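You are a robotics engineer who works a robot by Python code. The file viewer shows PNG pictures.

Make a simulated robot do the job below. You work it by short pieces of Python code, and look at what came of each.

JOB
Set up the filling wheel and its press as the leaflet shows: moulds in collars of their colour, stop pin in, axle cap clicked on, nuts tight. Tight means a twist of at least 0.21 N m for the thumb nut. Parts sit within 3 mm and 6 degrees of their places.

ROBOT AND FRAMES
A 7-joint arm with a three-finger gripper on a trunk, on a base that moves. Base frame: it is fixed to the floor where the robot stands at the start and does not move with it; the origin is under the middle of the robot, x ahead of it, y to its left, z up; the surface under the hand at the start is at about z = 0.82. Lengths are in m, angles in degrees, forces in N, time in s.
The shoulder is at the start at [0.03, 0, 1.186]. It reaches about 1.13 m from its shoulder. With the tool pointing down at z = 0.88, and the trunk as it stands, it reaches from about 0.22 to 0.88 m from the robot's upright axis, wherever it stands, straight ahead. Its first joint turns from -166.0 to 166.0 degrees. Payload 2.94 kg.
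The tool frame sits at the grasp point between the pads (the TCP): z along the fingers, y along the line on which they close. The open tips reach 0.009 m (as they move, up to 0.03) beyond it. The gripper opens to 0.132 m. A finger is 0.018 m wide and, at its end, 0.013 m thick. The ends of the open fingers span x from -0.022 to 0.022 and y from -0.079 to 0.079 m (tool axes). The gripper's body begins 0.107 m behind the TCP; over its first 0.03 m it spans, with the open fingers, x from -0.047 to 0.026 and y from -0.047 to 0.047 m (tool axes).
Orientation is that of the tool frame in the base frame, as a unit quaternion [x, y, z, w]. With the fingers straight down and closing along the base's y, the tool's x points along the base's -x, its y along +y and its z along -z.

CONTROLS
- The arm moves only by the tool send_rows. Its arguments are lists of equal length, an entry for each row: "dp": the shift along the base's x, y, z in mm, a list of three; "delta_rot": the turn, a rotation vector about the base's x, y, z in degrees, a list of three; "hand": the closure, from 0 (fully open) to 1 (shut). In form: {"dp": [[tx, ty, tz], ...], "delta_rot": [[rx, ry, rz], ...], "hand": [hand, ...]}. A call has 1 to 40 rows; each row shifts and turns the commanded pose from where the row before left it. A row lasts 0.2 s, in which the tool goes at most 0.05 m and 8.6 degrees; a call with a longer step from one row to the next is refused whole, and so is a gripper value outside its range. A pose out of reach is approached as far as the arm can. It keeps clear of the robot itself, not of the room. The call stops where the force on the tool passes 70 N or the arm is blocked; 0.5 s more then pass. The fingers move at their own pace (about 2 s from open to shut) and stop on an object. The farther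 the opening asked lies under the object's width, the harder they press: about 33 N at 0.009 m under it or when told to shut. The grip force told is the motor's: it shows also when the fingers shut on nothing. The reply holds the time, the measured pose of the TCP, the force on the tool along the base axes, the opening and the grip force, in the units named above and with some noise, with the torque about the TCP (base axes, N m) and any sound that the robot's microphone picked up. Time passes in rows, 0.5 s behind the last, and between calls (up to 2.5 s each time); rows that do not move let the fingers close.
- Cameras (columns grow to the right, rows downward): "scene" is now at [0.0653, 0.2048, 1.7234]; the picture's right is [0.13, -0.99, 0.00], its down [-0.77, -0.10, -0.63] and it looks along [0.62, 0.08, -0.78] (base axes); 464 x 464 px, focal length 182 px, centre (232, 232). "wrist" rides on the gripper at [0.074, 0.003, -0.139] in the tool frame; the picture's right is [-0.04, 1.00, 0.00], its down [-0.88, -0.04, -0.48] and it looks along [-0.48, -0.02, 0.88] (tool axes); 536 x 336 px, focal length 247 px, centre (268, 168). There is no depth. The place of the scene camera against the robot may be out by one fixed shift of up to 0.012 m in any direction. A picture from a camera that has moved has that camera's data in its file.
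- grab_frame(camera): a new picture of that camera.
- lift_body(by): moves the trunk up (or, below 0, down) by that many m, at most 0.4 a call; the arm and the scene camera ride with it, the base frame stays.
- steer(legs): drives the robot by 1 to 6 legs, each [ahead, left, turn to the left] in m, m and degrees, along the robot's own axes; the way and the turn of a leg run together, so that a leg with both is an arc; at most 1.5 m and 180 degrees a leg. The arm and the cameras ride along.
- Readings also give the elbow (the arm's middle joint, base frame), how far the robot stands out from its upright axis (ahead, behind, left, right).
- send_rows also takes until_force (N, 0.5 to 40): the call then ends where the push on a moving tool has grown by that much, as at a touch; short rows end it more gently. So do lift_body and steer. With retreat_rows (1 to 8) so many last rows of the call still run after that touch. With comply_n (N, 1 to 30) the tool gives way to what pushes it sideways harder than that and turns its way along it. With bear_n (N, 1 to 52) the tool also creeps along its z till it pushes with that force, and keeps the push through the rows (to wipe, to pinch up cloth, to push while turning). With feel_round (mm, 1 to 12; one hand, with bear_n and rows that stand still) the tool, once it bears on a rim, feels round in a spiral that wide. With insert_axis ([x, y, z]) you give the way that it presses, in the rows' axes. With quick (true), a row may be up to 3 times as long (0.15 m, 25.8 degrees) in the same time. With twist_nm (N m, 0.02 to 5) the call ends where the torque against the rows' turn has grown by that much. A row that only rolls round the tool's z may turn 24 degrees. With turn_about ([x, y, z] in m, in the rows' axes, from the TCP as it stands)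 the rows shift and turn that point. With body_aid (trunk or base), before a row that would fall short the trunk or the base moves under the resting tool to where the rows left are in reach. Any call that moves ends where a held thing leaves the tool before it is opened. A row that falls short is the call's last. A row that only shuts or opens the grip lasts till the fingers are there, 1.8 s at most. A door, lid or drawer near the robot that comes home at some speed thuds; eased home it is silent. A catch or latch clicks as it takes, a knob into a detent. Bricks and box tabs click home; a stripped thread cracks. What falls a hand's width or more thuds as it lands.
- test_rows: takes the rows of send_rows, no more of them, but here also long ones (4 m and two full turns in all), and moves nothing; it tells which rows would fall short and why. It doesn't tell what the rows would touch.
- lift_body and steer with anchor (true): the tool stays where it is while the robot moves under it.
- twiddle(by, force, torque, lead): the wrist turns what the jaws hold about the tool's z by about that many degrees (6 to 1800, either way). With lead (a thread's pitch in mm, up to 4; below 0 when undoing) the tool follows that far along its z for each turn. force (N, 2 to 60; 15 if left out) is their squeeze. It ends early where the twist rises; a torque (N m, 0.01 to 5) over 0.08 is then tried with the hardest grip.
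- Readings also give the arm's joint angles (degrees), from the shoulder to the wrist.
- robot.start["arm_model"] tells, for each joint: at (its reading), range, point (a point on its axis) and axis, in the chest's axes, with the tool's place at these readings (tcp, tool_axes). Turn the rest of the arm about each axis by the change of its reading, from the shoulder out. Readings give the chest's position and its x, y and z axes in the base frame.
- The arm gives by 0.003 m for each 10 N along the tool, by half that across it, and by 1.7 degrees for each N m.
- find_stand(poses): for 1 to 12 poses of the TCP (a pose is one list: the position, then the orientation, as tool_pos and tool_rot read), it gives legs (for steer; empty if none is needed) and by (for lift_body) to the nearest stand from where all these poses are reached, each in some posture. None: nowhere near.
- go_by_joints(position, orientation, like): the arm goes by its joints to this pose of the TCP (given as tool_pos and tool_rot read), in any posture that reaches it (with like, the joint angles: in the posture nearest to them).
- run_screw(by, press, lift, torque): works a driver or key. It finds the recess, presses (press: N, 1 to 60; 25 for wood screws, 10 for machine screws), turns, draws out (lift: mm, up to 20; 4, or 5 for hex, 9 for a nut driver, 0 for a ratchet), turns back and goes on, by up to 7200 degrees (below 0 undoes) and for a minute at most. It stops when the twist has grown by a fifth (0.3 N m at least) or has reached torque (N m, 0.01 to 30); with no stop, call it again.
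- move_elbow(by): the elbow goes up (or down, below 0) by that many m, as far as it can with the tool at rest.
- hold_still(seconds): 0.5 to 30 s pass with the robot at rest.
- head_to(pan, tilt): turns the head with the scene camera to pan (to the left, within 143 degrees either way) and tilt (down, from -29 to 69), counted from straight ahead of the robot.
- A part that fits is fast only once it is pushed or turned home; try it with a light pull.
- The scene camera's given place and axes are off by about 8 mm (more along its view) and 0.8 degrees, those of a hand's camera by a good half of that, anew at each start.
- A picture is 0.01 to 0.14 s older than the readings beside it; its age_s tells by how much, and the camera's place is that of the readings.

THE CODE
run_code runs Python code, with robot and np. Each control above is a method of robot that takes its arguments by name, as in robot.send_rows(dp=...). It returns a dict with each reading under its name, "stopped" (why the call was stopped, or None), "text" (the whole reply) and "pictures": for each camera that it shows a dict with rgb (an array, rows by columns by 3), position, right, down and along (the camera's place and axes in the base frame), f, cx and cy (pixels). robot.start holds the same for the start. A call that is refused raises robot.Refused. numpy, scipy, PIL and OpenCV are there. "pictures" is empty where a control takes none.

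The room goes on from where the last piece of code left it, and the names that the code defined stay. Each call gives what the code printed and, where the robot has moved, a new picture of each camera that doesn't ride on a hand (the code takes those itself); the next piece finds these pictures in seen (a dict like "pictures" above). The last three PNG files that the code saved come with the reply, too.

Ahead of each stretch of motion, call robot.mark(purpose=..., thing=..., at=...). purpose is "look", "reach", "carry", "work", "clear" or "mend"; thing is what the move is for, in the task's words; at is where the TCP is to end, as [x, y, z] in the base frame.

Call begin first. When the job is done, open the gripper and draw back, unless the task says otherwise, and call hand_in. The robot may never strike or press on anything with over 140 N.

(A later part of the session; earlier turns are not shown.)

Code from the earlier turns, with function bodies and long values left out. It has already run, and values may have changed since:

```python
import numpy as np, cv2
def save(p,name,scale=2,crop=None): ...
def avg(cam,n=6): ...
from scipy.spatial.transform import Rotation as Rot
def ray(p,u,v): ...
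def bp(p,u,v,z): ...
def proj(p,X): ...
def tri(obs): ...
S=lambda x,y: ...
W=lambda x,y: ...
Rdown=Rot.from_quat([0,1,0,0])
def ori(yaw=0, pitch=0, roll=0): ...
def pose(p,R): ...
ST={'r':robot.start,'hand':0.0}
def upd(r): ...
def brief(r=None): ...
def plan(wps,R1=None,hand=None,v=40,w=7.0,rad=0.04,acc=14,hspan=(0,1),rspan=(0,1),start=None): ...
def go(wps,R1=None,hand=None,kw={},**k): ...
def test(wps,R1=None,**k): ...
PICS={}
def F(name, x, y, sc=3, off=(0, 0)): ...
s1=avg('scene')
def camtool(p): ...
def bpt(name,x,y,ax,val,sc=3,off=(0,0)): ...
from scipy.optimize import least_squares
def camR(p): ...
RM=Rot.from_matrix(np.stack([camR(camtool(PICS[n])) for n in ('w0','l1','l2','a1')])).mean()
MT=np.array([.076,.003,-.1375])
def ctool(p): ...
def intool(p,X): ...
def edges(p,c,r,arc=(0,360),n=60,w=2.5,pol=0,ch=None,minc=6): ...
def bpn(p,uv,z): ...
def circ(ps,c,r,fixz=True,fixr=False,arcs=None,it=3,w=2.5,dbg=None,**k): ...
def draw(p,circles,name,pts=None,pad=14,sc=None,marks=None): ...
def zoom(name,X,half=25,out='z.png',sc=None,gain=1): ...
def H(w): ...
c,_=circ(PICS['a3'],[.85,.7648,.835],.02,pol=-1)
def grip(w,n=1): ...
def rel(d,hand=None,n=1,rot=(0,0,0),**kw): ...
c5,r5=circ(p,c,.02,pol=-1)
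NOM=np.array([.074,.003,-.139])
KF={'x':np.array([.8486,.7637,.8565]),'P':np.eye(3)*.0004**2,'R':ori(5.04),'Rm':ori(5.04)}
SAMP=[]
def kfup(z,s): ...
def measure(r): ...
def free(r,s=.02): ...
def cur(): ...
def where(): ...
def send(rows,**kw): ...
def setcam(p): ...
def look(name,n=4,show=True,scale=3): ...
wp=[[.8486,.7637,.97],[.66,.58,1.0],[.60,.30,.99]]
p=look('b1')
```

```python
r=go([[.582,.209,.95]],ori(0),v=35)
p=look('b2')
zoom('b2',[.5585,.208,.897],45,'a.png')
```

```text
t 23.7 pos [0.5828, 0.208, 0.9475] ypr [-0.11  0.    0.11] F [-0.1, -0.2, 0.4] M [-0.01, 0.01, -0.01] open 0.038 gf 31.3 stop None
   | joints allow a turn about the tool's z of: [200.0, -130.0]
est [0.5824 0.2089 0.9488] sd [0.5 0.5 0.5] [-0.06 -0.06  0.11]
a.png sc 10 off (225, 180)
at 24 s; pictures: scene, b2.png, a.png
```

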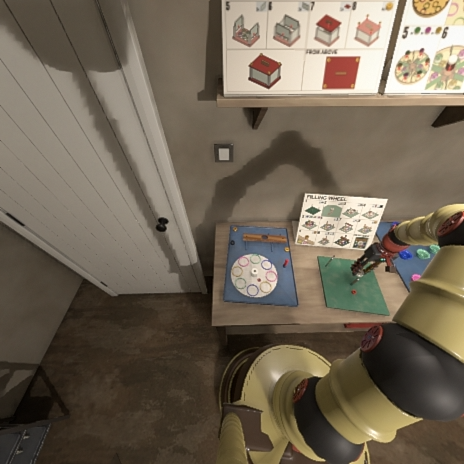

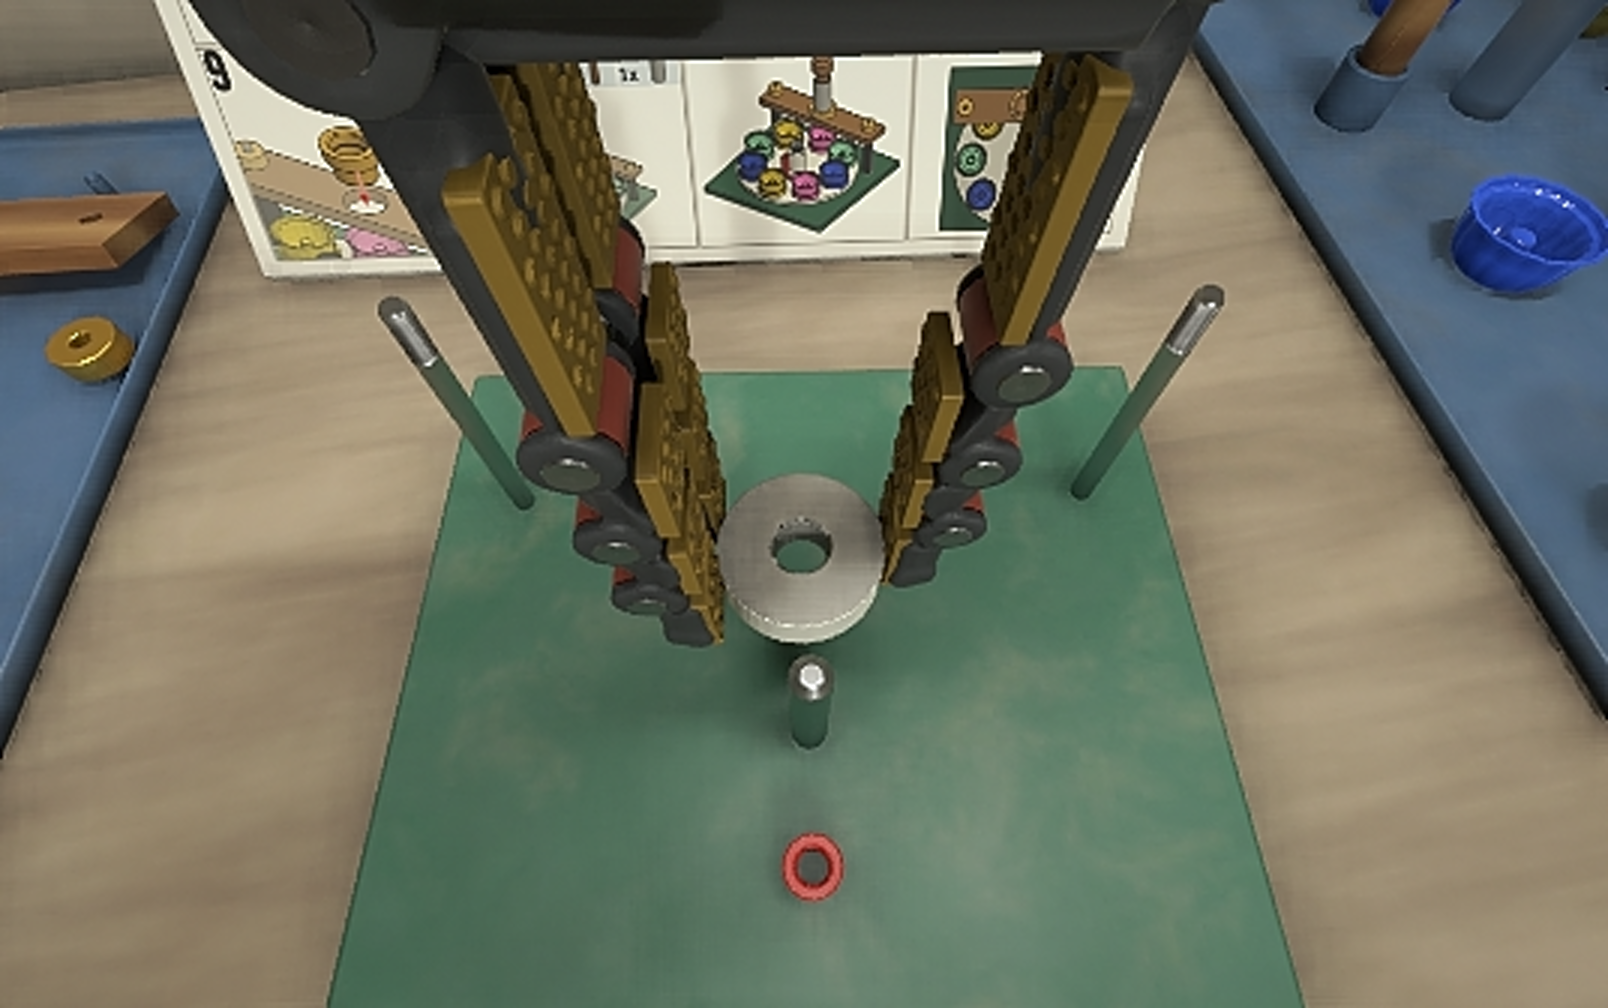

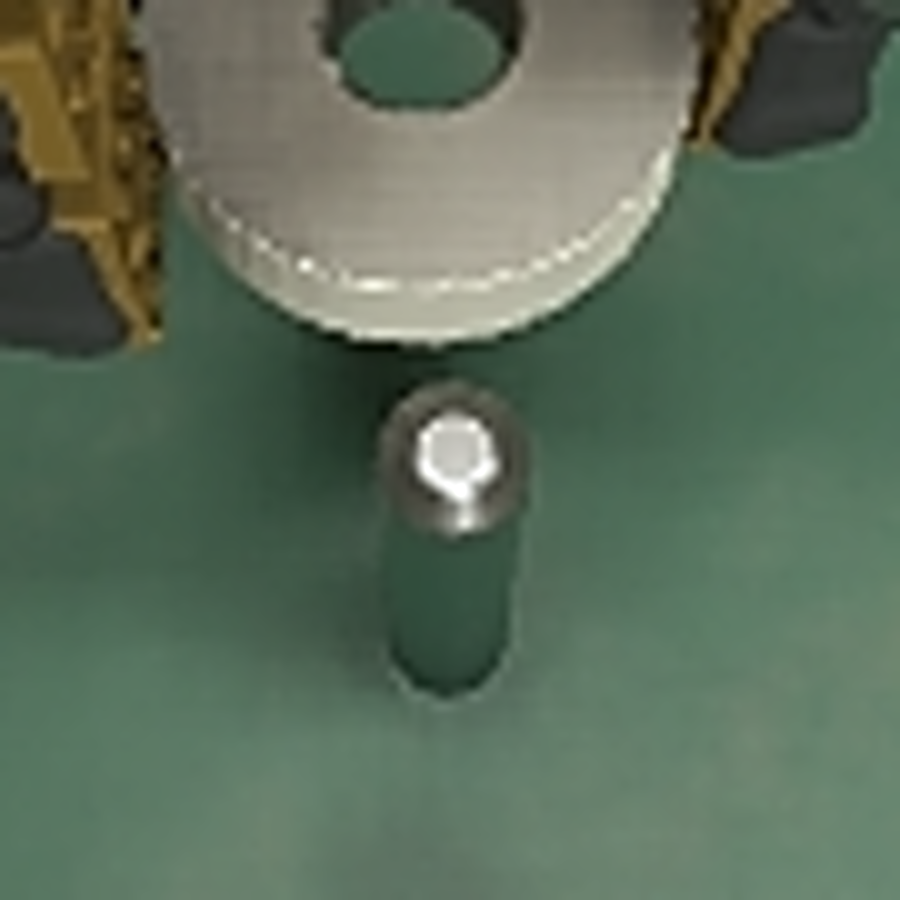

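```python
from scipy.sparse import lil_matrix
sift=cv2.SIFT_create(contrastThreshold=0.012)
def gmask(name):
    m=np.full((336,536),255,np.uint8)
    if name in('w0','l1','l2'):
        polys=[[(0,0),(1608,0),(1608,70),(0,70)],[(0,0),(470,0),(400,260),(540,440),(520,650),(380,640),(0,430)],[(1180,0),(1608,0),(1540,300),(1180,560),(1070,560),(1070,440),(1250,180)]]
    else:
        polys=[[(150,0),(1280,0),(1200,400),(1050,580),(900,670),(580,670),(390,480),(300,130)]]
    for q in polys: cv2.fillPoly(m,[(np.array(q)/3).astype(np.int32)],0)
    if name not in('w0','l1','l2'):
        cv2.fillPoly(m,[(np.array([(620,75),(1010,70),(890,430),(730,430)])/3).astype(np.int32)],255)
    return m[::-1,::-1].copy()
def feats(name):
    p=PICS[name]
    if 'kp' not in p:
        g=cv2.resize(cv2.cvtColor(p['rgb'],cv2.COLOR_RGB2GRAY),None,fx=2,fy=2,interpolation=cv2.INTER_CUBIC)
        k,d=sift.detectAndCompute(g,cv2.resize(gmask(name),None,fx=2,fy=2,interpolation=cv2.INTER_NEAREST))
        p['kp']=(np.array([x.pt for x in k])+.5-.25)/2;p['ds']=d
    return p['kp'],p['ds']
def match(a,b,tol=2.5,ok=None):
    ka,da=feats(a);kb,db=feats(b);out=[]
    for m,n in cv2.BFMatcher().knnMatch(da,db,k=2):
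        if m.distance<.8*n.distance:
            X,e=tri([(PICS[a],*ka[m.queryIdx]),(PICS[b],*kb[m.trainIdx])])
            if np.abs(e).max()<tol and .8<X[2]<1.15 and (ok is None or ok(X)): out.append((X,[(a,*ka[m.queryIdx]),(b,*kb[m.trainIdx])]))
    return out
TR=[]
for a,b in [('w0','l1'),('w0','b1'),('w0','b2'),('l1','b1'),('l1','b2'),('b1','b2')]:
    m=match(a,b,ok=lambda X:X[1]<.48);print(a,b,len(m));TR+=m
def man(*obs):
    o=[(n,*F(n,*a)[1:]) if n!='w0' else (n,a[0]/3,a[1]/3) for n,a in obs]
    return (tri([(PICS[n],u,v) for n,u,v in o])[0],o)
MAN=[man(('w0',(950,368)),('b1',(568,200,11,(323,233))),('b2',(456,452,10,(225,180)))),
man(('w0',(940,282)),('b1',(1086,909)),('b2',(813,867))),
man(('w0',(749,527)),('b1',(1284,443)),('b2',(1120,367))),
man(('w0',(781,526)),('b1',(1455,422)),('b2',(1212,294))),
man(('w0',(729,605)),('b1',(1270,324)),('b2',(1126,246)),('l1',(1124,931))),
man(('l2',(279,826)),('a1',(376,449)),('a2',(240,420)),('a4',(168,361)),('a5',(167,368))),
man(('l2',(699,904)),('a1',(803,570)),('a2',(802,587)),('a4',(802,539))),
man(('l2',(1281,674)),('a1',(1450,357))),
man(('l2',(527,897)),('a5',(541,517))),
]
def BA(tracks,apply=False,mount=True,sp=.0007,sr=.1):
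    names=sorted({o[0] for _,ob in tracks for o in ob});ni={n:i for i,n in enumerate(names)}
    I=np.array([(ti,ni[o[0]]) for ti,(_,ob) in enumerate(tracks) for o in ob]);UV=np.array([o[1:] for _,ob in tracks for o in ob])
    T=np.array([PICS[n]['t'] for n in names]);R=Rot.from_quat([PICS[n]['R'].as_quat() for n in names])
    N=len(names);X0=np.array([t[0] for t in tracks])
    def unpack(x): return x[:3],x[3:6],x[6],x[7:7+6*N].reshape(N,6),x[7+6*N:].reshape(-1,3)
    def res(x):
        mr,mt,df,d,X=unpack(x);Rm=RM*Rot.from_rotvec(mr);Rt=Rot.from_rotvec(d[:,3:])*R
        C=T+d[:,:3]+Rt.apply(MT+mt);Y=(Rt*Rm).inv()[I[:,1]].apply(X[I[:,0]]-C[I[:,1]])
        e=((247.4+df)*Y[:,:2]/Y[:,2:]+[268,168]-UV)/.4
        n=np.linalg.norm(e,axis=1,keepdims=True)+1e-9;e=e*np.sqrt(np.log1p(n**2))/n
        k=1 if mount else 1e-3
        return np.r_[e.ravel(),mr/np.radians(.6*k),mt/(.004*k),df/.01,(d[:,:3]/sp).ravel(),(d[:,3:]/np.radians(sr)).ravel()]
    x0=np.r_[np.zeros(7+6*N),X0.ravel()]
    o=least_squares(res,x0,x_scale=.001,max_nfev=40)
    mr,mt,df,d,X=unpack(o.x);cov=np.linalg.inv(o.jac.T@o.jac);sd=np.sqrt(np.diag(cov))
    print('mount rot deg',np.degrees(mr),np.degrees(sd[:3]),'t',mt,sd[3:6],'df',df,'med',np.median(np.abs(o.fun[:2*len(UV)]))*.4)
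    for n,q in zip(names,d): print(n,np.round(q[:3]*1000,1),np.round(np.degrees(q[3:]),2))
    return mr,mt,dict(zip(names,d)),X
out=BA(MAN+TR[::max(1,len(TR)//120)]);print(out[3][:len(MAN)])
```

```text
w0 l1 138
w0 b1 32
w0 b2 20
l1 b1 127
l1 b2 150
b1 b2 51
mount rot deg [ 0.034  -0.1589 -0.023 ] [0.1748 0.1374 0.1493] t [ 0.0015 -0.0009 -0.0033] [0.0014 0.0039 0.0014] df -1.987260185155581e-05 med 0.04624808650403656
a1 [0.4 0.  0.1] [-0.01 -0.02 -0.03]
a2 [-0.3 -0.4 -0.2] [-0.02  0.01  0.01]
a4 [-0.1  0.3  0.3] [ 0.02 -0.    0.03]
a5 [0.3 0.1 0. ] [-0.01 -0.   -0.03]
b1 [-0.5  0.2  0.3] [ 0.06  0.   -0.02]
b2 [ 0.1 -0.3 -0.4] [ 0.   -0.03  0.02]
l1 [0.2 0.2 0.1] [-0.07  0.02 -0.03]
l2 [-0.3  0.  -0.3] [0.01 0.03 0.02]
w0 [ 0.3 -0.1 -0. ] [ 0.   -0.   -0.03]
[[0.5562 0.206  0.9021]
 [0.515  0.207  0.8434]
 [0.7058 0.0626 0.8317]
 [0.6429 0.0956 0.942 ]
 [0.7849 0.0386 0.8262]
 [0.9054 0.9567 0.8194]
 [0.8479 0.7621 0.8332]
 [0.9781 0.4554 0.819 ]
 [0.852  0.8268 0.8361]]
at 24 s; pictures: none, as the robot has not moved
```

```python
out=BA(MAN+TR[::max(1,len(TR)//120)],mount=False);print(out[3][:len(MAN)])
def ctool(p): return p['t'],p['R']
def totool(p):
    q=dict(p);M=RM.as_matrix();Fm=np.diag([-1,1,-1.])   # frame like the base frame at yaw 0, origin at the TCP
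    q['position']=Fm@MT;q['right'],q['down'],q['along']=(Fm@M).T;return q
q=totool(PICS['b2'])
c1,r1=circ(q,[0,0,-.022],.02,arcs=[(-40,40)],fixr=True)
c2,r2=circ(q,[0,0,-.022],.0067,dbg='a.png')
c2,r2=circ(totool(PICS['a5']),[0,0,-.022],.02,pol=-1)
c2,r2=circ(totool(PICS['a5']),[0,0,-.022],.0067,pol=1)
c3,r3=circ(q,[0,0,-.033],.02,arcs=[(130,230)],fixr=True,pol=-1)
for z in (.897,.899,.901): print(bp(*F('b2',456,452,10,(225,180)),z))
circ(PICS['b2'],[.557,.207,.896],.006,arcs=[(-100,100)],dbg='b.png')
circ(PICS['b2'],[.557,.207,.833],.006,arcs=[(100,260)],dbg='c.png')
```

```text
mount rot deg [-0. -0. -0.] [0.0006 0.0006 0.0006] t [ 0. -0. -0.] [0. 0. 0.] df -0.00032444744273231864 med 0.04559929552999028
a1 [ 0.4 -0.1  0.3] [-0.04 -0.04 -0.03]
a2 [-0.2 -0.5 -0. ] [-0.  0.  0.]
a4 [0.2 0.3 0.5] [ 0.02 -0.    0.04]
a5 [0.4 0.1 0.2] [ 0.   -0.01 -0.03]
b1 [-0.3  0.3  0.8] [ 0.05 -0.04  0.01]
b2 [ 0.5 -0.2 -0.1] [-0.01 -0.05  0.03]
l1 [-0.6  0.2 -0.8] [-0.06  0.07 -0.04]
l2 [-0.8  0.2 -0.9] [0.01 0.08 0.04]
w0 [ 0.4 -0.4  0.1] [-0.04 -0.04 -0.05]
[[0.5583 0.2076 0.8989]
 [0.5171 0.2087 0.8403]
 [0.7084 0.0644 0.8282]
 [0.6452 0.0971 0.9386]
 [0.788  0.0401 0.8224]
 [0.907  0.9585 0.8168]
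 [0.8473 0.7636 0.835 ]
 [0.9746 0.4636 0.8216]
 [0.8513 0.8264 0.8377]]
circle [-0.0015  0.0002 -0.022 ] r 0.0200 n 13 med px 0.18
circle [-0.0014  0.0002 -0.022 ] r 0.0071 n 59 med px 0.29
circle [-0.0011  0.0003 -0.022 ] r 0.0200 n 60 med px 0.11
circle [-0.0014  0.0003 -0.022 ] r 0.0068 n 60 med px 0.13
circle [-0.0013  0.0004 -0.033 ] r 0.0200 n 16 med px 0.10
[0.5584 0.2078 0.897 ]
[0.5578 0.2078 0.899 ]
[0.5573 0.2078 0.901 ]
circle [0.5577 0.2063 0.896 ] r 0.0044 n 25 med px 0.23
circle [0.5574 0.2083 0.833 ] r 0.0058 n 26 med px 0.11
at 24 s; pictures: a.png, b.png, c.png
```

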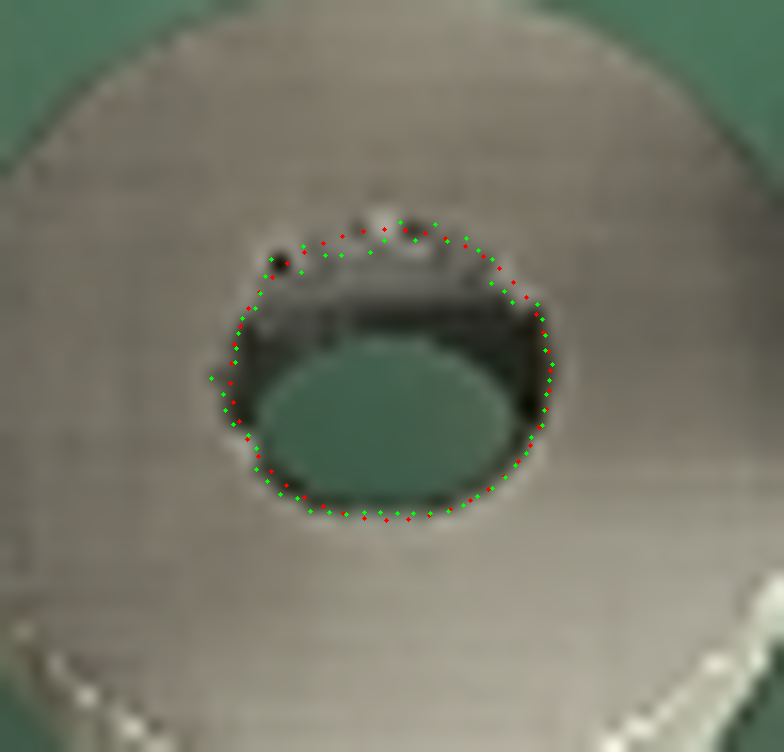

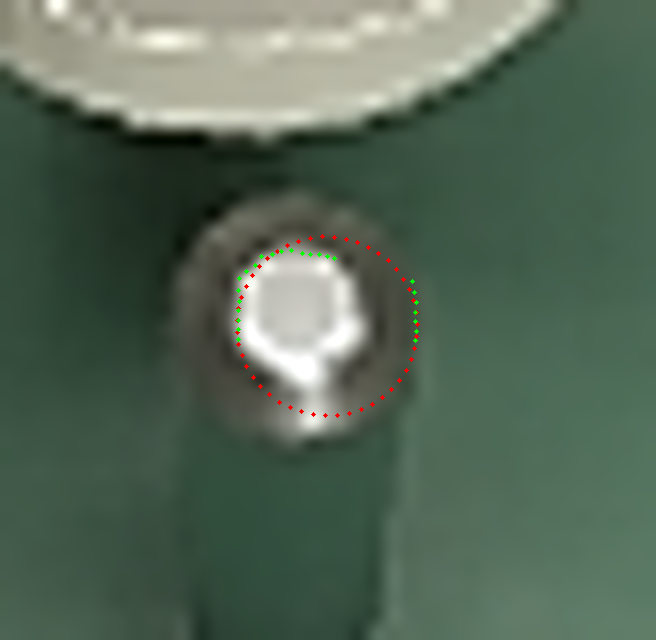

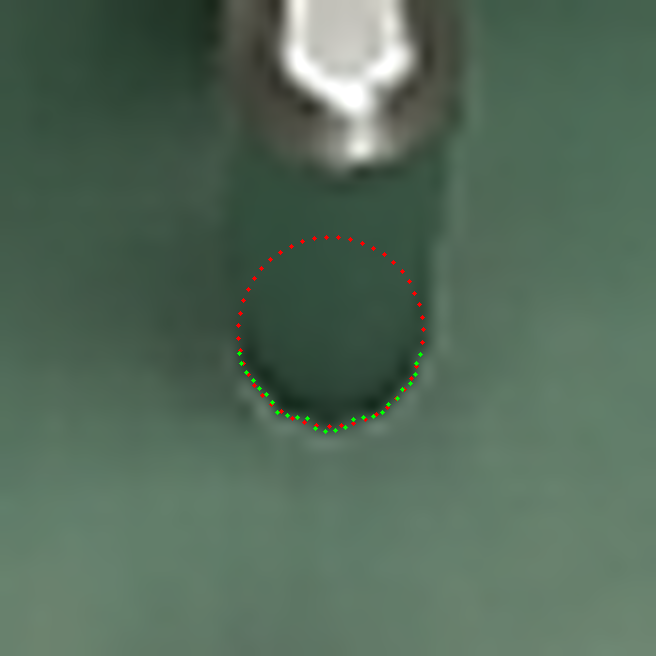

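```python
r=go([[.5591,.2075,.945],[.5591,.2075,.936]],v=20,rad=.008)
r=go([[.5591,.2075,.858]],v=10,kw=dict(until_force=5))
p=look('b3')
```

```text
t 24.7 pos [0.5606, 0.2073, 0.9355] ypr [-0.11  0.    0.  ] F [0.4, 0.1, -0.6] M [0.01, 0.0, 0.04] open 0.038 gf 31.5 stop None
   | joints allow a turn about the tool's z of: [200.0, -130.0]
est [0.5596 0.2072 0.9358] sd [0.4 0.4 0.4] [-0.1  -0.04  0.01]
t 28.4 pos [0.5589, 0.2071, 0.8669] ypr [-0.11  0.    0.  ] F [0.9, -0.3, 0.3] M [0.02, -0.01, 0.03] open 0.038 gf 31.4 stop stopped in row 9: the force on the tool changed by as much as was asked; the commanded pose now lies on the row's line, as far along as the tool got
   | joints allow a turn about the tool's z of: [200.0, -130.0]
   | stopped in row 9: the force on the tool changed by as much as was asked; the commanded pose now lies on the row's line, as far along as the tool got
est [0.5585 0.2074 0.8668] sd [0.5 0.5 0.6] [-0.09 -0.05  0.02]
at 28 s; pictures: scene, b3.png
```

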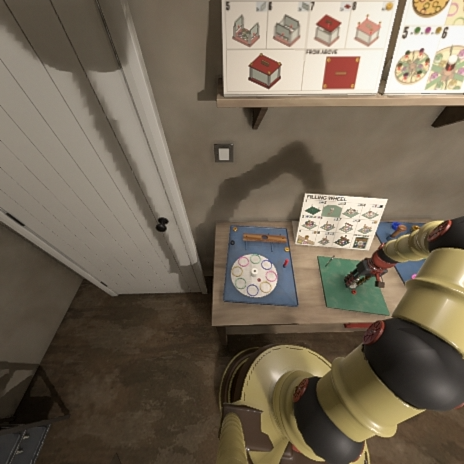

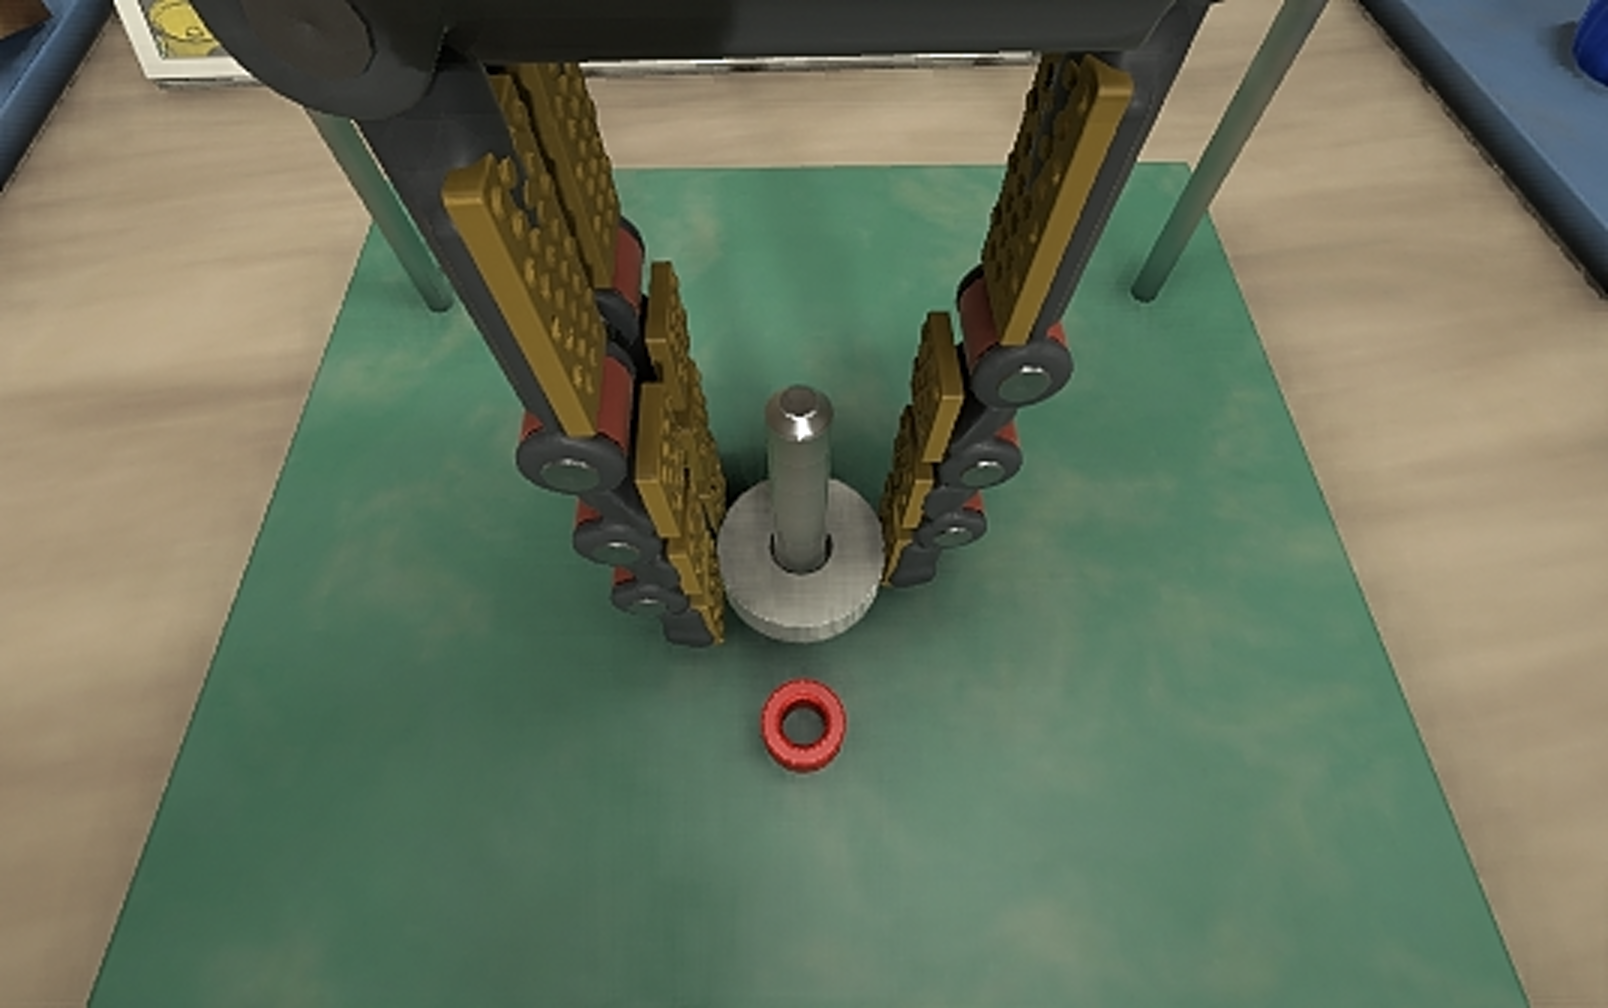

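```python
circ([PICS[n] for n in('b1','b2','b3')],[.517,.2087,.841],.0098,fixz=False,arcs=[(-80,80)],pol=-1,ch=(1,-1,0))
print('postR base',*tri([F('b1',1267,561),F('b2',1081,492),F('b3',1145,293)]))
print('postL base',*tri([F('b2',524,502),F('b3',441,303)]))
print('axle top',*tri([F('b1',568,200,11,(323,233)),F('b2',456,452,10,(225,180)),F('b3',799,401)]))
print('plate FR',*tri([F('b1',1284,443),F('b2',1120,367),F('b3',1186,163)]))
S1=lambda x,y:(s1,205+x/10,135+y/10)
print('washer by s1',bp(*S1(408,954),.836),'true .848,.764')
print('hub',bp(*S1(506,1360),.872),'hole',bp(*S1(549,1449),.835),'pin',bp(*S1(830,1252),.86),'cap',bp(*S1(281,1075),.84),'nut2',bp(*S1(828,1146),.835))
for a in [(610,1520),(510,1240),(330,1366),(672,1412)]: print(bp(*S1(*a),.84))
```

```text
circle [0.5165 0.2091 0.8449] r 0.0090 n 78 med px 0.14
postR base [0.6449 0.0972 0.8324] [array([-0. , -0.5]), array([-0. ,  0.7]), array([ 0.1, -0.2])]
postL base [0.6479 0.3136 0.8355] [array([-0.3,  0.1]), array([ 0.3, -0.1])]
axle top [0.5578 0.208  0.9011] [array([-0.4, -0.3]), array([0.3, 0.8]), array([ 0.1, -0.8])]
plate FR [0.7061 0.0661 0.8311] [array([-0.5, -0. ]), array([0.1, 0.3]), array([ 0.5, -0.5])]
washer by s1 [0.8522 0.7784 0.836 ] true .848,.764
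hub [0.5611 0.705  0.872 ] hole [0.5328 0.6775 0.835 ] pin [0.6552 0.5336 0.86  ] cap [0.7458 0.8452 0.84  ] nut2 [0.7421 0.5239 0.835 ]
[0.4968 0.6463 0.84  ]
[0.6513 0.7043 0.84  ]
[0.5617 0.7949 0.84  ]
[0.5597 0.6153 0.84  ]
at 28 s; pictures: none, as the robot has not moved
```

```python
robot.mark(purpose='clear',thing='washer',at=[.5585,.2074,.97])
r=grip(.062)
robot.mark(purpose='reach',thing='wheel',at=[.558,.692,.89])
wp=[[.5585,.2074,.99],[.56,.5,1.0],[.575,.68,.99]]
test(wp,ori(45))
r=go(wp,ori(45),rad=.05,rspan=(.2,1))
p=look('c1')
```

```text
t 29.3 pos [0.5604, 0.2067, 0.8668] ypr [-0.11  0.    0.11] F [0.1, 0.4, 1.1] M [-0.01, -0.02, -0.02] open 0.0617 gf 0.1 stop None
   | mean force: [0.22, 0.04, 0.02]
   | joints allow a turn about the tool's z of: [200.0, -130.0]
est [0.5591 0.2072 0.8668] sd [0.4 0.4 0.5] [-0.08  0.05  0.1 ]
every row is in reach
t 34.2 pos [0.5741, 0.6803, 0.9898] ypr [44.67  0.21  0.09] F [0.4, 0.0, -0.5] M [0.0, -0.05, 0.01] open 0.0617 gf 0.0 stop None
   | joints allow a turn about the tool's z of: [200.0, -140.0]
est [0.5738 0.6807 0.9902] sd [0.5 0.5 0.5] [44.71  0.2   0.14]
at 34 s; pictures: scene, c1.png
```

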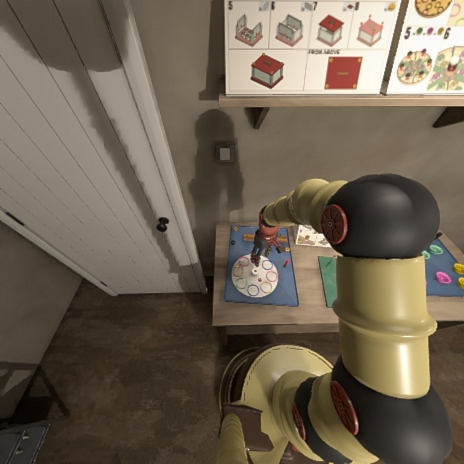

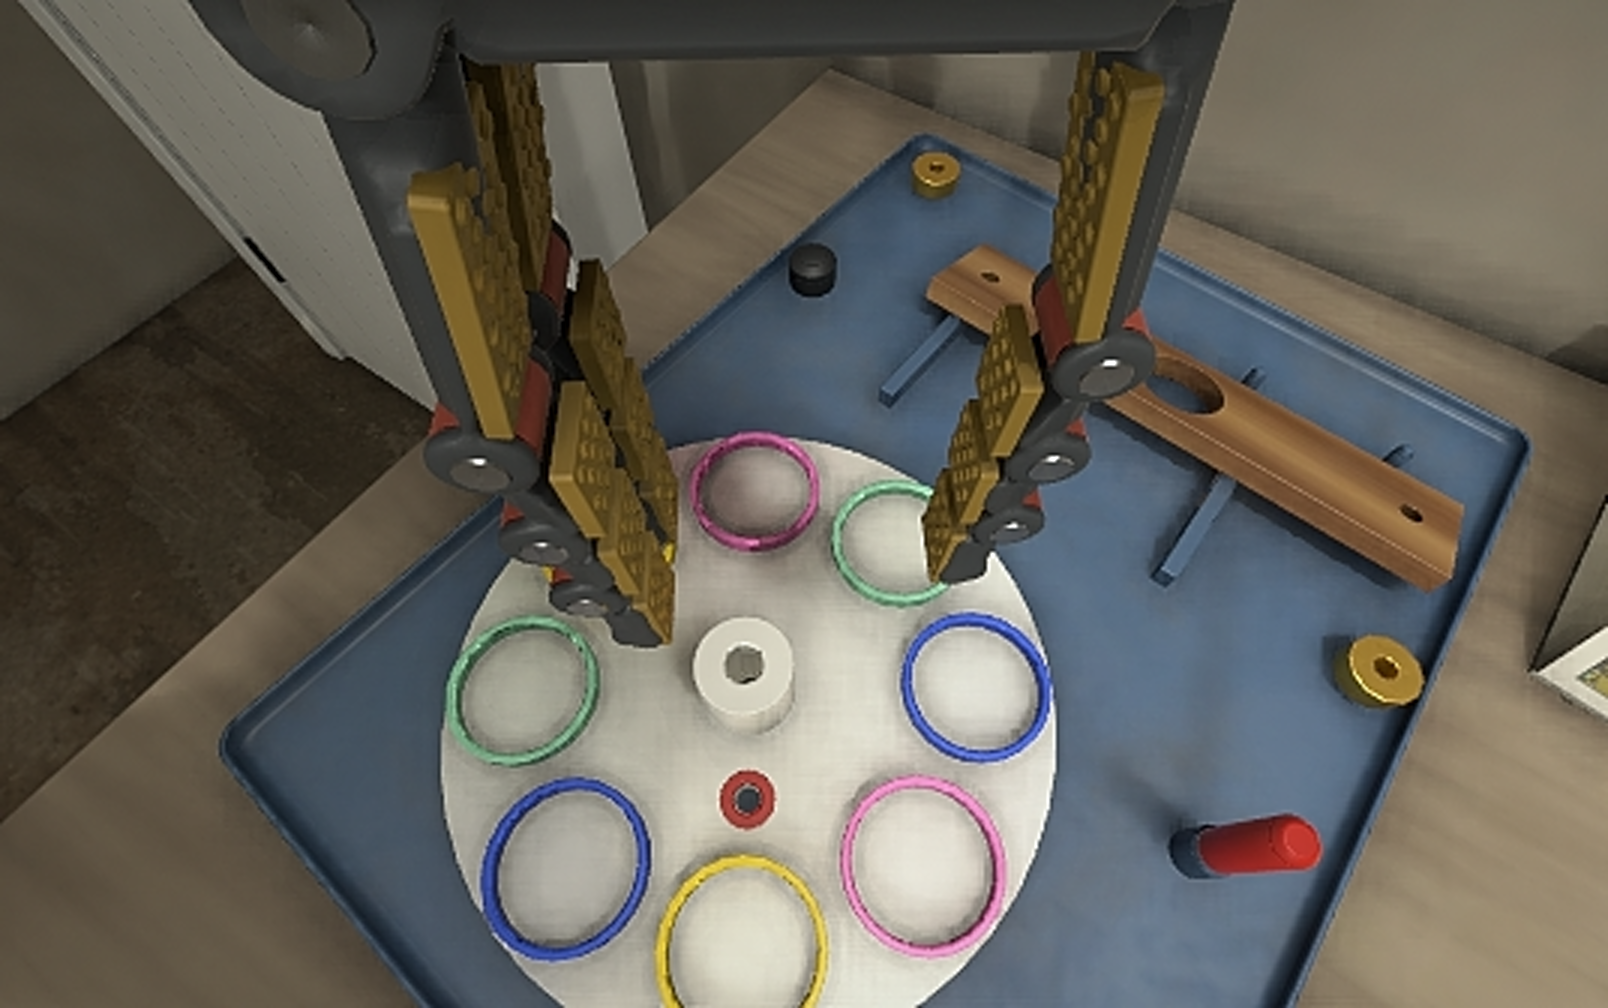

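```python
p=PICS['c1']
print('nut1',*tri([F('l2',527,897),F('a5',541,517),F('c1',936,166)]))
print('nut2',*tri([F('b1',342,418),F('b2',82,341),F('c1',1386,667)]))
print('cap',*tri([F('a1',577,846),F('c1',813,258)]))
print('pin',*tri([F('b1',121,590),F('c1',1299,840)]))
print('bridge holeR',*tri([F('b1',331,300),F('b2',91,217),F('c1',1412,513)]))
print('bridge holeL',*tri([F('a2',847,778),F('a4',857,760),F('c1',990,276)]))
zw=.833
hole,_=circ(p,bp(*F('c1',747,799),zw),.0105,pol=-1,ch=(1,-1,0),dbg='a.png')
circ(p,hole,.005,pol=1,ch=(1,-1,0))
wc,wr=circ(p,[.558,.692,zw],.123,arcs=[(-70,-20),(130,170)],w=6,pol=-1)
for z in (.865,.87,.875,.88): circ(p,bp(*F('c1',744,665),z),.018,arcs=[(-50,140)],pol=-1,minc=3)
zoom('c1',(744,700),40,'b.png')
```

```text
nut1 [0.8505 0.8265 0.8395] [array([ 0.1, -1.4]), array([1.3, 0.9]), array([-0.6,  0.2])]
nut2 [0.7348 0.5139 0.8378] [array([ 0.6, -0.7]), array([-0.8, -0.2]), array([-0.9,  0.6])]
cap [0.7469 0.8312 0.8388] [array([ 0.1, -0. ]), array([-0., -0.])]
pin [0.6279 0.5332 0.8897] [array([ 0. , -0.8]), array([-0.6,  0.7])]
bridge holeR [0.8059 0.5343 0.843 ] [array([ 0.6, -0.4]), array([-0.9, -0.7]), array([-1.1,  0.8])]
bridge holeL [0.7964 0.751  0.8426] [array([-0.4, -0.9]), array([1.3, 0.6]), array([-0.4, -0. ])]
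circle [0.5285 0.6681 0.833 ] r 0.0101 n 60 med px 0.09
circle [0.5287 0.6683 0.833 ] r 0.0050 n 60 med px 0.09
circle [0.5589 0.6962 0.833 ] r 0.1200 n 16 med px 0.11
circle [0.5589 0.6967 0.865 ] r 0.0179 n 31 med px 0.10
circle [0.5581 0.6955 0.87  ] r 0.0176 n 31 med px 0.10
circle [0.5573 0.6942 0.875 ] r 0.0172 n 31 med px 0.10
circle [0.5565 0.6929 0.88  ] r 0.0169 n 31 med px 0.11
b.png sc 11 off (208, 193)
at 34 s; pictures: a.png, b.png
```

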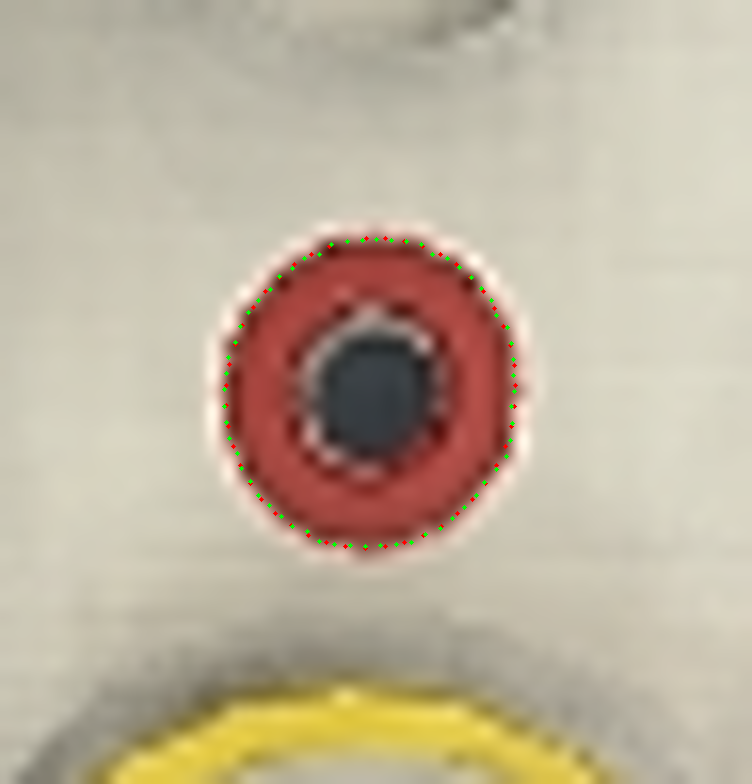

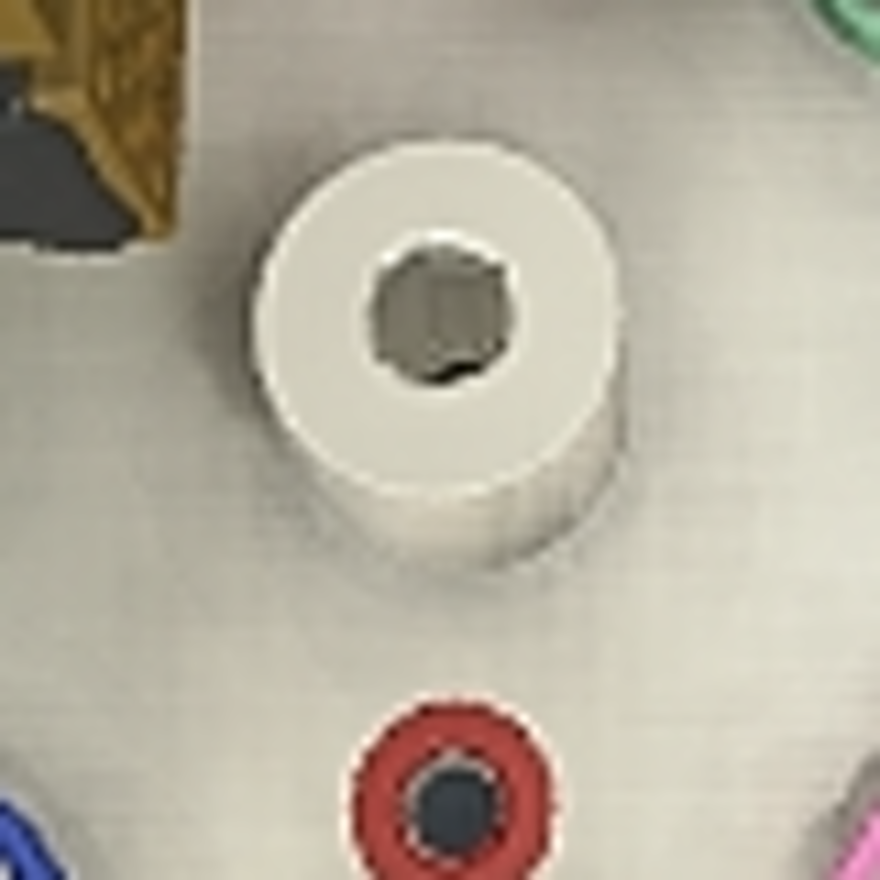

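```python
r=go([[.5589,.6962,.93],[.5589,.6962,.8685]],ori(42.7),v=30,rspan=(0,.5))
p=look('c2',show=False)
hc,hr=circ([PICS['c1'],p],[.5589,.6962,.867],.0066,fixz=False,pol=1,w=4)
hole,_=circ([PICS['c1'],p],hole,.0101,fixz=False,pol=-1,ch=(1,-1,0),w=4)
print(hc-KF['x'])
save(p['rgb'][::-1,::-1].copy(),'c2.png',3)
```

```text
t 36.1 pos [0.5621, 0.694, 0.8693] ypr [42.71  0.36  0.02] F [-0.1, 0.4, 0.2] M [0.02, 0.01, -0.01] open 0.0617 gf 0.0 stop None
   | joints allow a turn about the tool's z of: [200.0, -140.0]
est [0.5607 0.6952 0.8688] sd [0.5 0.5 0.5] [42.75  0.31  0.02]
circle [0.5585 0.6953 0.8687] r 0.0068 n 120 med px 0.19
circle [0.5284 0.6678 0.8354] r 0.0100 n 120 med px 0.08
[-0.0021  0.0001 -0.0001]
at 36 s; pictures: scene, c2.png
```

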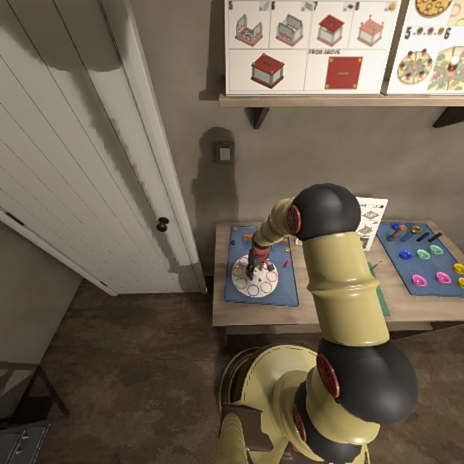

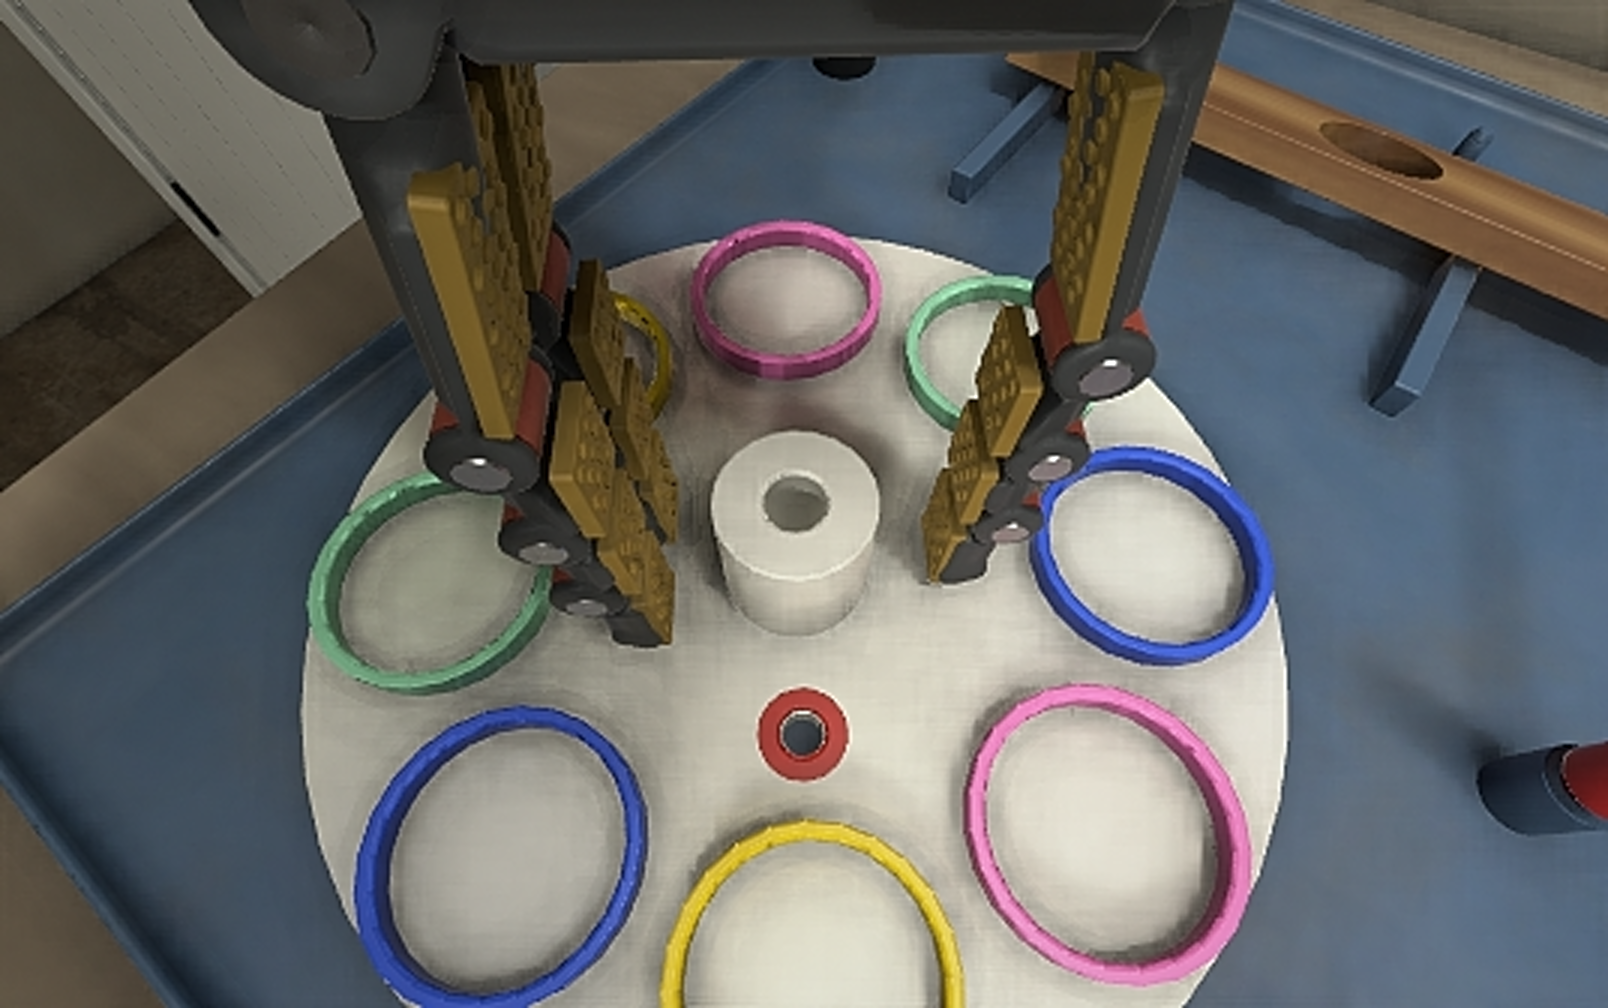

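```python
r=send(dict(dp=[[-1.6,.3,0],[0,0,0],[0,0,0]],delta_rot=[[0,0,0]]*3,hand=[H(.05),H(.022),H(.022)]))
p=look('c3',show=False);q=totool(p)
circ(q,[0,0,0.0],.0068,pol=1);circ(q,[-.041,0,-.0335],.01,pol=-1,ch=(1,-1,0))
robot.mark(purpose='carry',thing='wheel',at=[.558,.208,.889])
r=go([[.559,.695,1.03],[.555,.208,1.03],[.558,.208,.965]],ori(-1.5),rad=.05,v=35,rspan=(.15,.85))
p=look('c4');q=totool(p)
h1,_=circ(q,[0,0,0.0],.0068,pol=1);h2,_=circ(q,[-.041,0,-.0335],.01,pol=-1,ch=(1,-1,0))
```

```text
t 37.6 pos [0.5594, 0.6953, 0.869] ypr [42.35  0.26 -0.02] F [1.0, -0.8, 0.5] M [0.0, 0.02, -0.05] open 0.035 gf 32.7 stop None
   | mean force: [0.51, 0.07, 0.06]
   | joints allow a turn about the tool's z of: [200.0, -140.0]
est [0.5592 0.6956 0.8689] sd [0.4 0.4 0.4] [42.29  0.26 -0.  ]
circle [-0.0004  0.0007  0.    ] r 0.0069 n 60 med px 0.20
circle [-0.0411  0.0008 -0.0335] r 0.0101 n 60 med px 0.08
t 43.1 pos [0.5573, 0.206, 0.9644] ypr [-1.83  0.01  0.34] F [0.4, -0.6, -4.5] M [-0.02, 0.01, 0.01] open 0.035 gf 32.7 stop None
   | joints allow a turn about the tool's z of: [200.0, -130.0]
est [0.5573 0.2073 0.9645] sd [0.5 0.5 0.5] [-1.84  0.    0.3 ]
circle [-0.0003  0.0005  0.    ] r 0.0069 n 60 med px 0.24
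circle [-0.0411  0.0008 -0.0335] r 0.0101 n 60 med px 0.09
at 43 s; pictures: scene, c4.png
```

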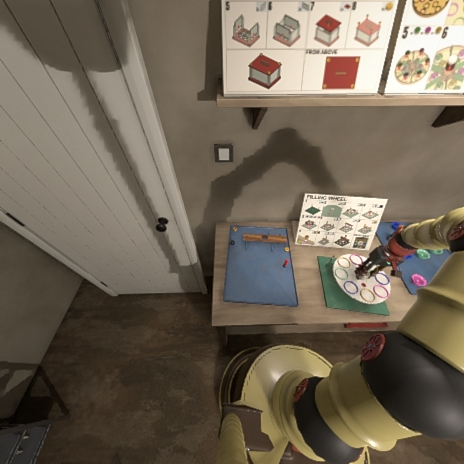

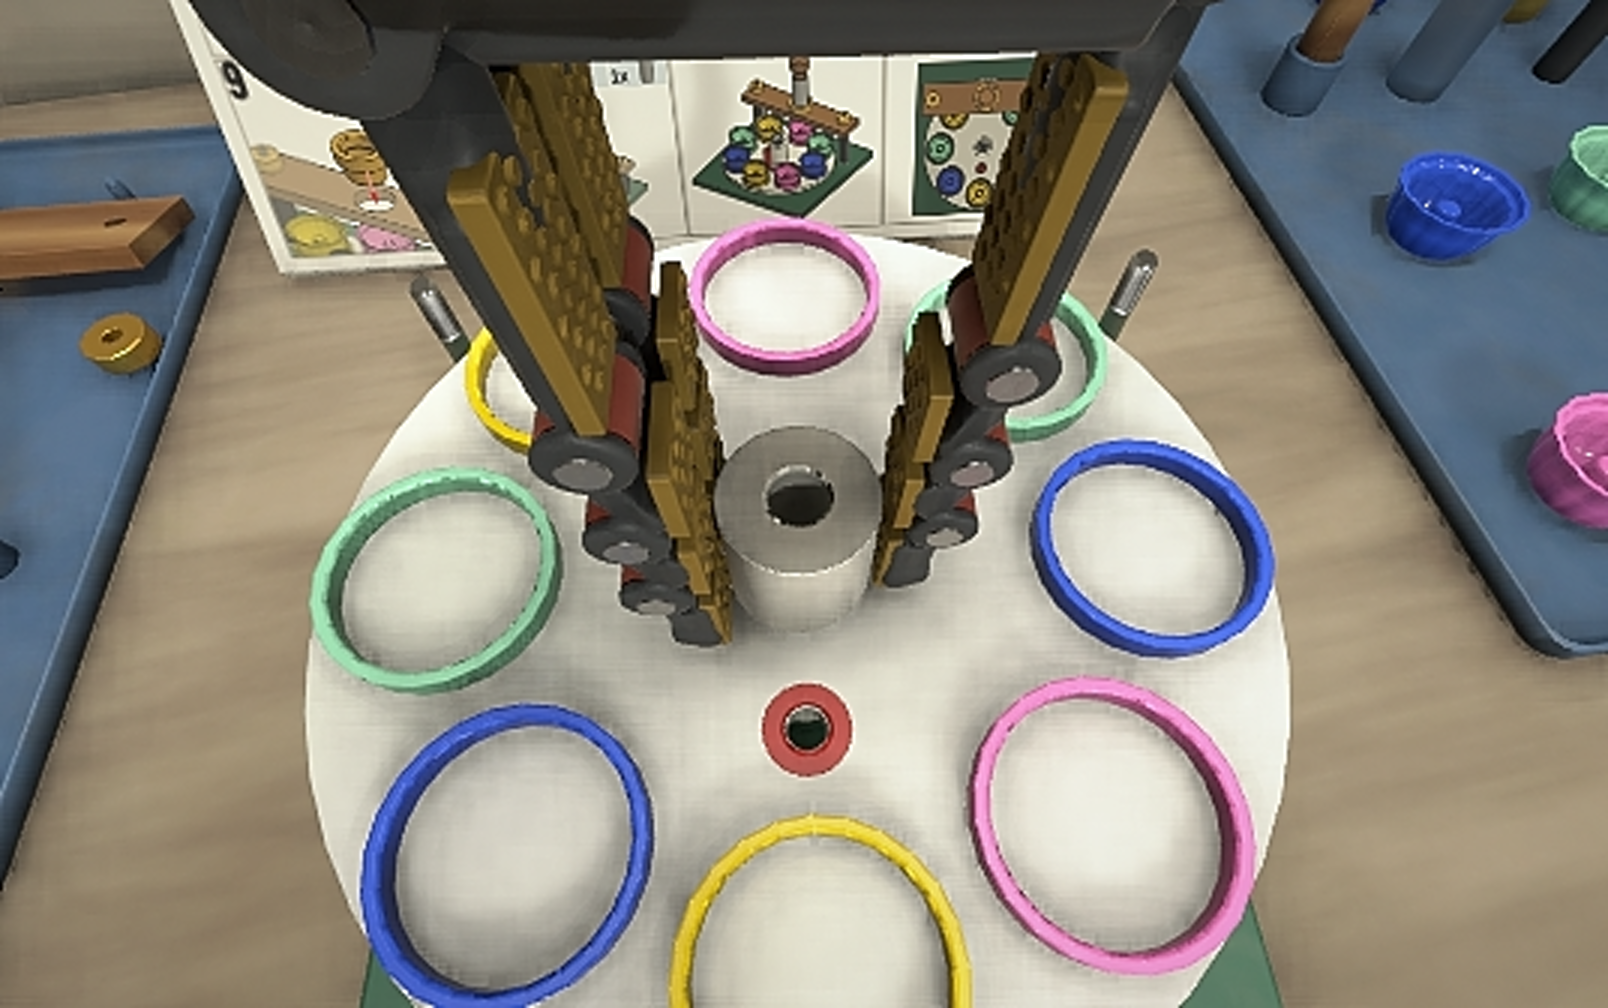

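```python
X,e=tri([F('b1',1455,422),F('b2',1212,294)]);print(X,e,bp(*F('c4',1146,260),X[2]))
X,e=tri([F('b1',754,432),F('b2',391,306)]);print(X,e,bp(*F('c4',423,286),X[2]))
r=go([[.5581,.2074,.948]],ori(-.5),v=15)
r=go([[.5581,.2074,.883]],v=10,kw=dict(until_force=7))
p=look('c5')
```

```text
[0.6458 0.0961 0.9374] [array([-0.1,  0.1]), array([ 0.1, -0.1])] [0.6464 0.0957 0.9374]
[0.6491 0.3136 0.9407] [array([ 0.1, -0.4]), array([-0.1,  0.5])] [0.65   0.3127 0.9407]
t 44.1 pos [0.5574, 0.2067, 0.946] ypr [-0.92 -0.   -0.11] F [-0.3, 0.7, -4.5] M [-0.01, 0.0, -0.01] open 0.035 gf 33.8 stop None
   | joints allow a turn about the tool's z of: [200.0, -130.0]
est [0.5579 0.2072 0.9475] sd [0.4 0.4 0.4] [-0.82 -0.01 -0.13]
t 45.6 pos [0.5584, 0.208, 0.9331] ypr [-0.92 -0.   -0.23] F [-1.1, -1.9, -3.7] M [-0.05, 0.04, 0.02] open 0.035 gf 32.9 stop stopped in row 3: the force on the tool changed by as much as was asked; the commanded pose now lies on the row's line, as far along as the tool got
   | joints allow a turn about the tool's z of: [200.0, -130.0]
   | stopped in row 3: the force on the tool changed by as much as was asked; the commanded pose now lies on the row's line, as far along as the tool got
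est [0.5579 0.2076 0.9334] sd [0.5 0.5 0.6] [-0.82  0.03 -0.23]
at 46 s; pictures: scene, c5.png
```

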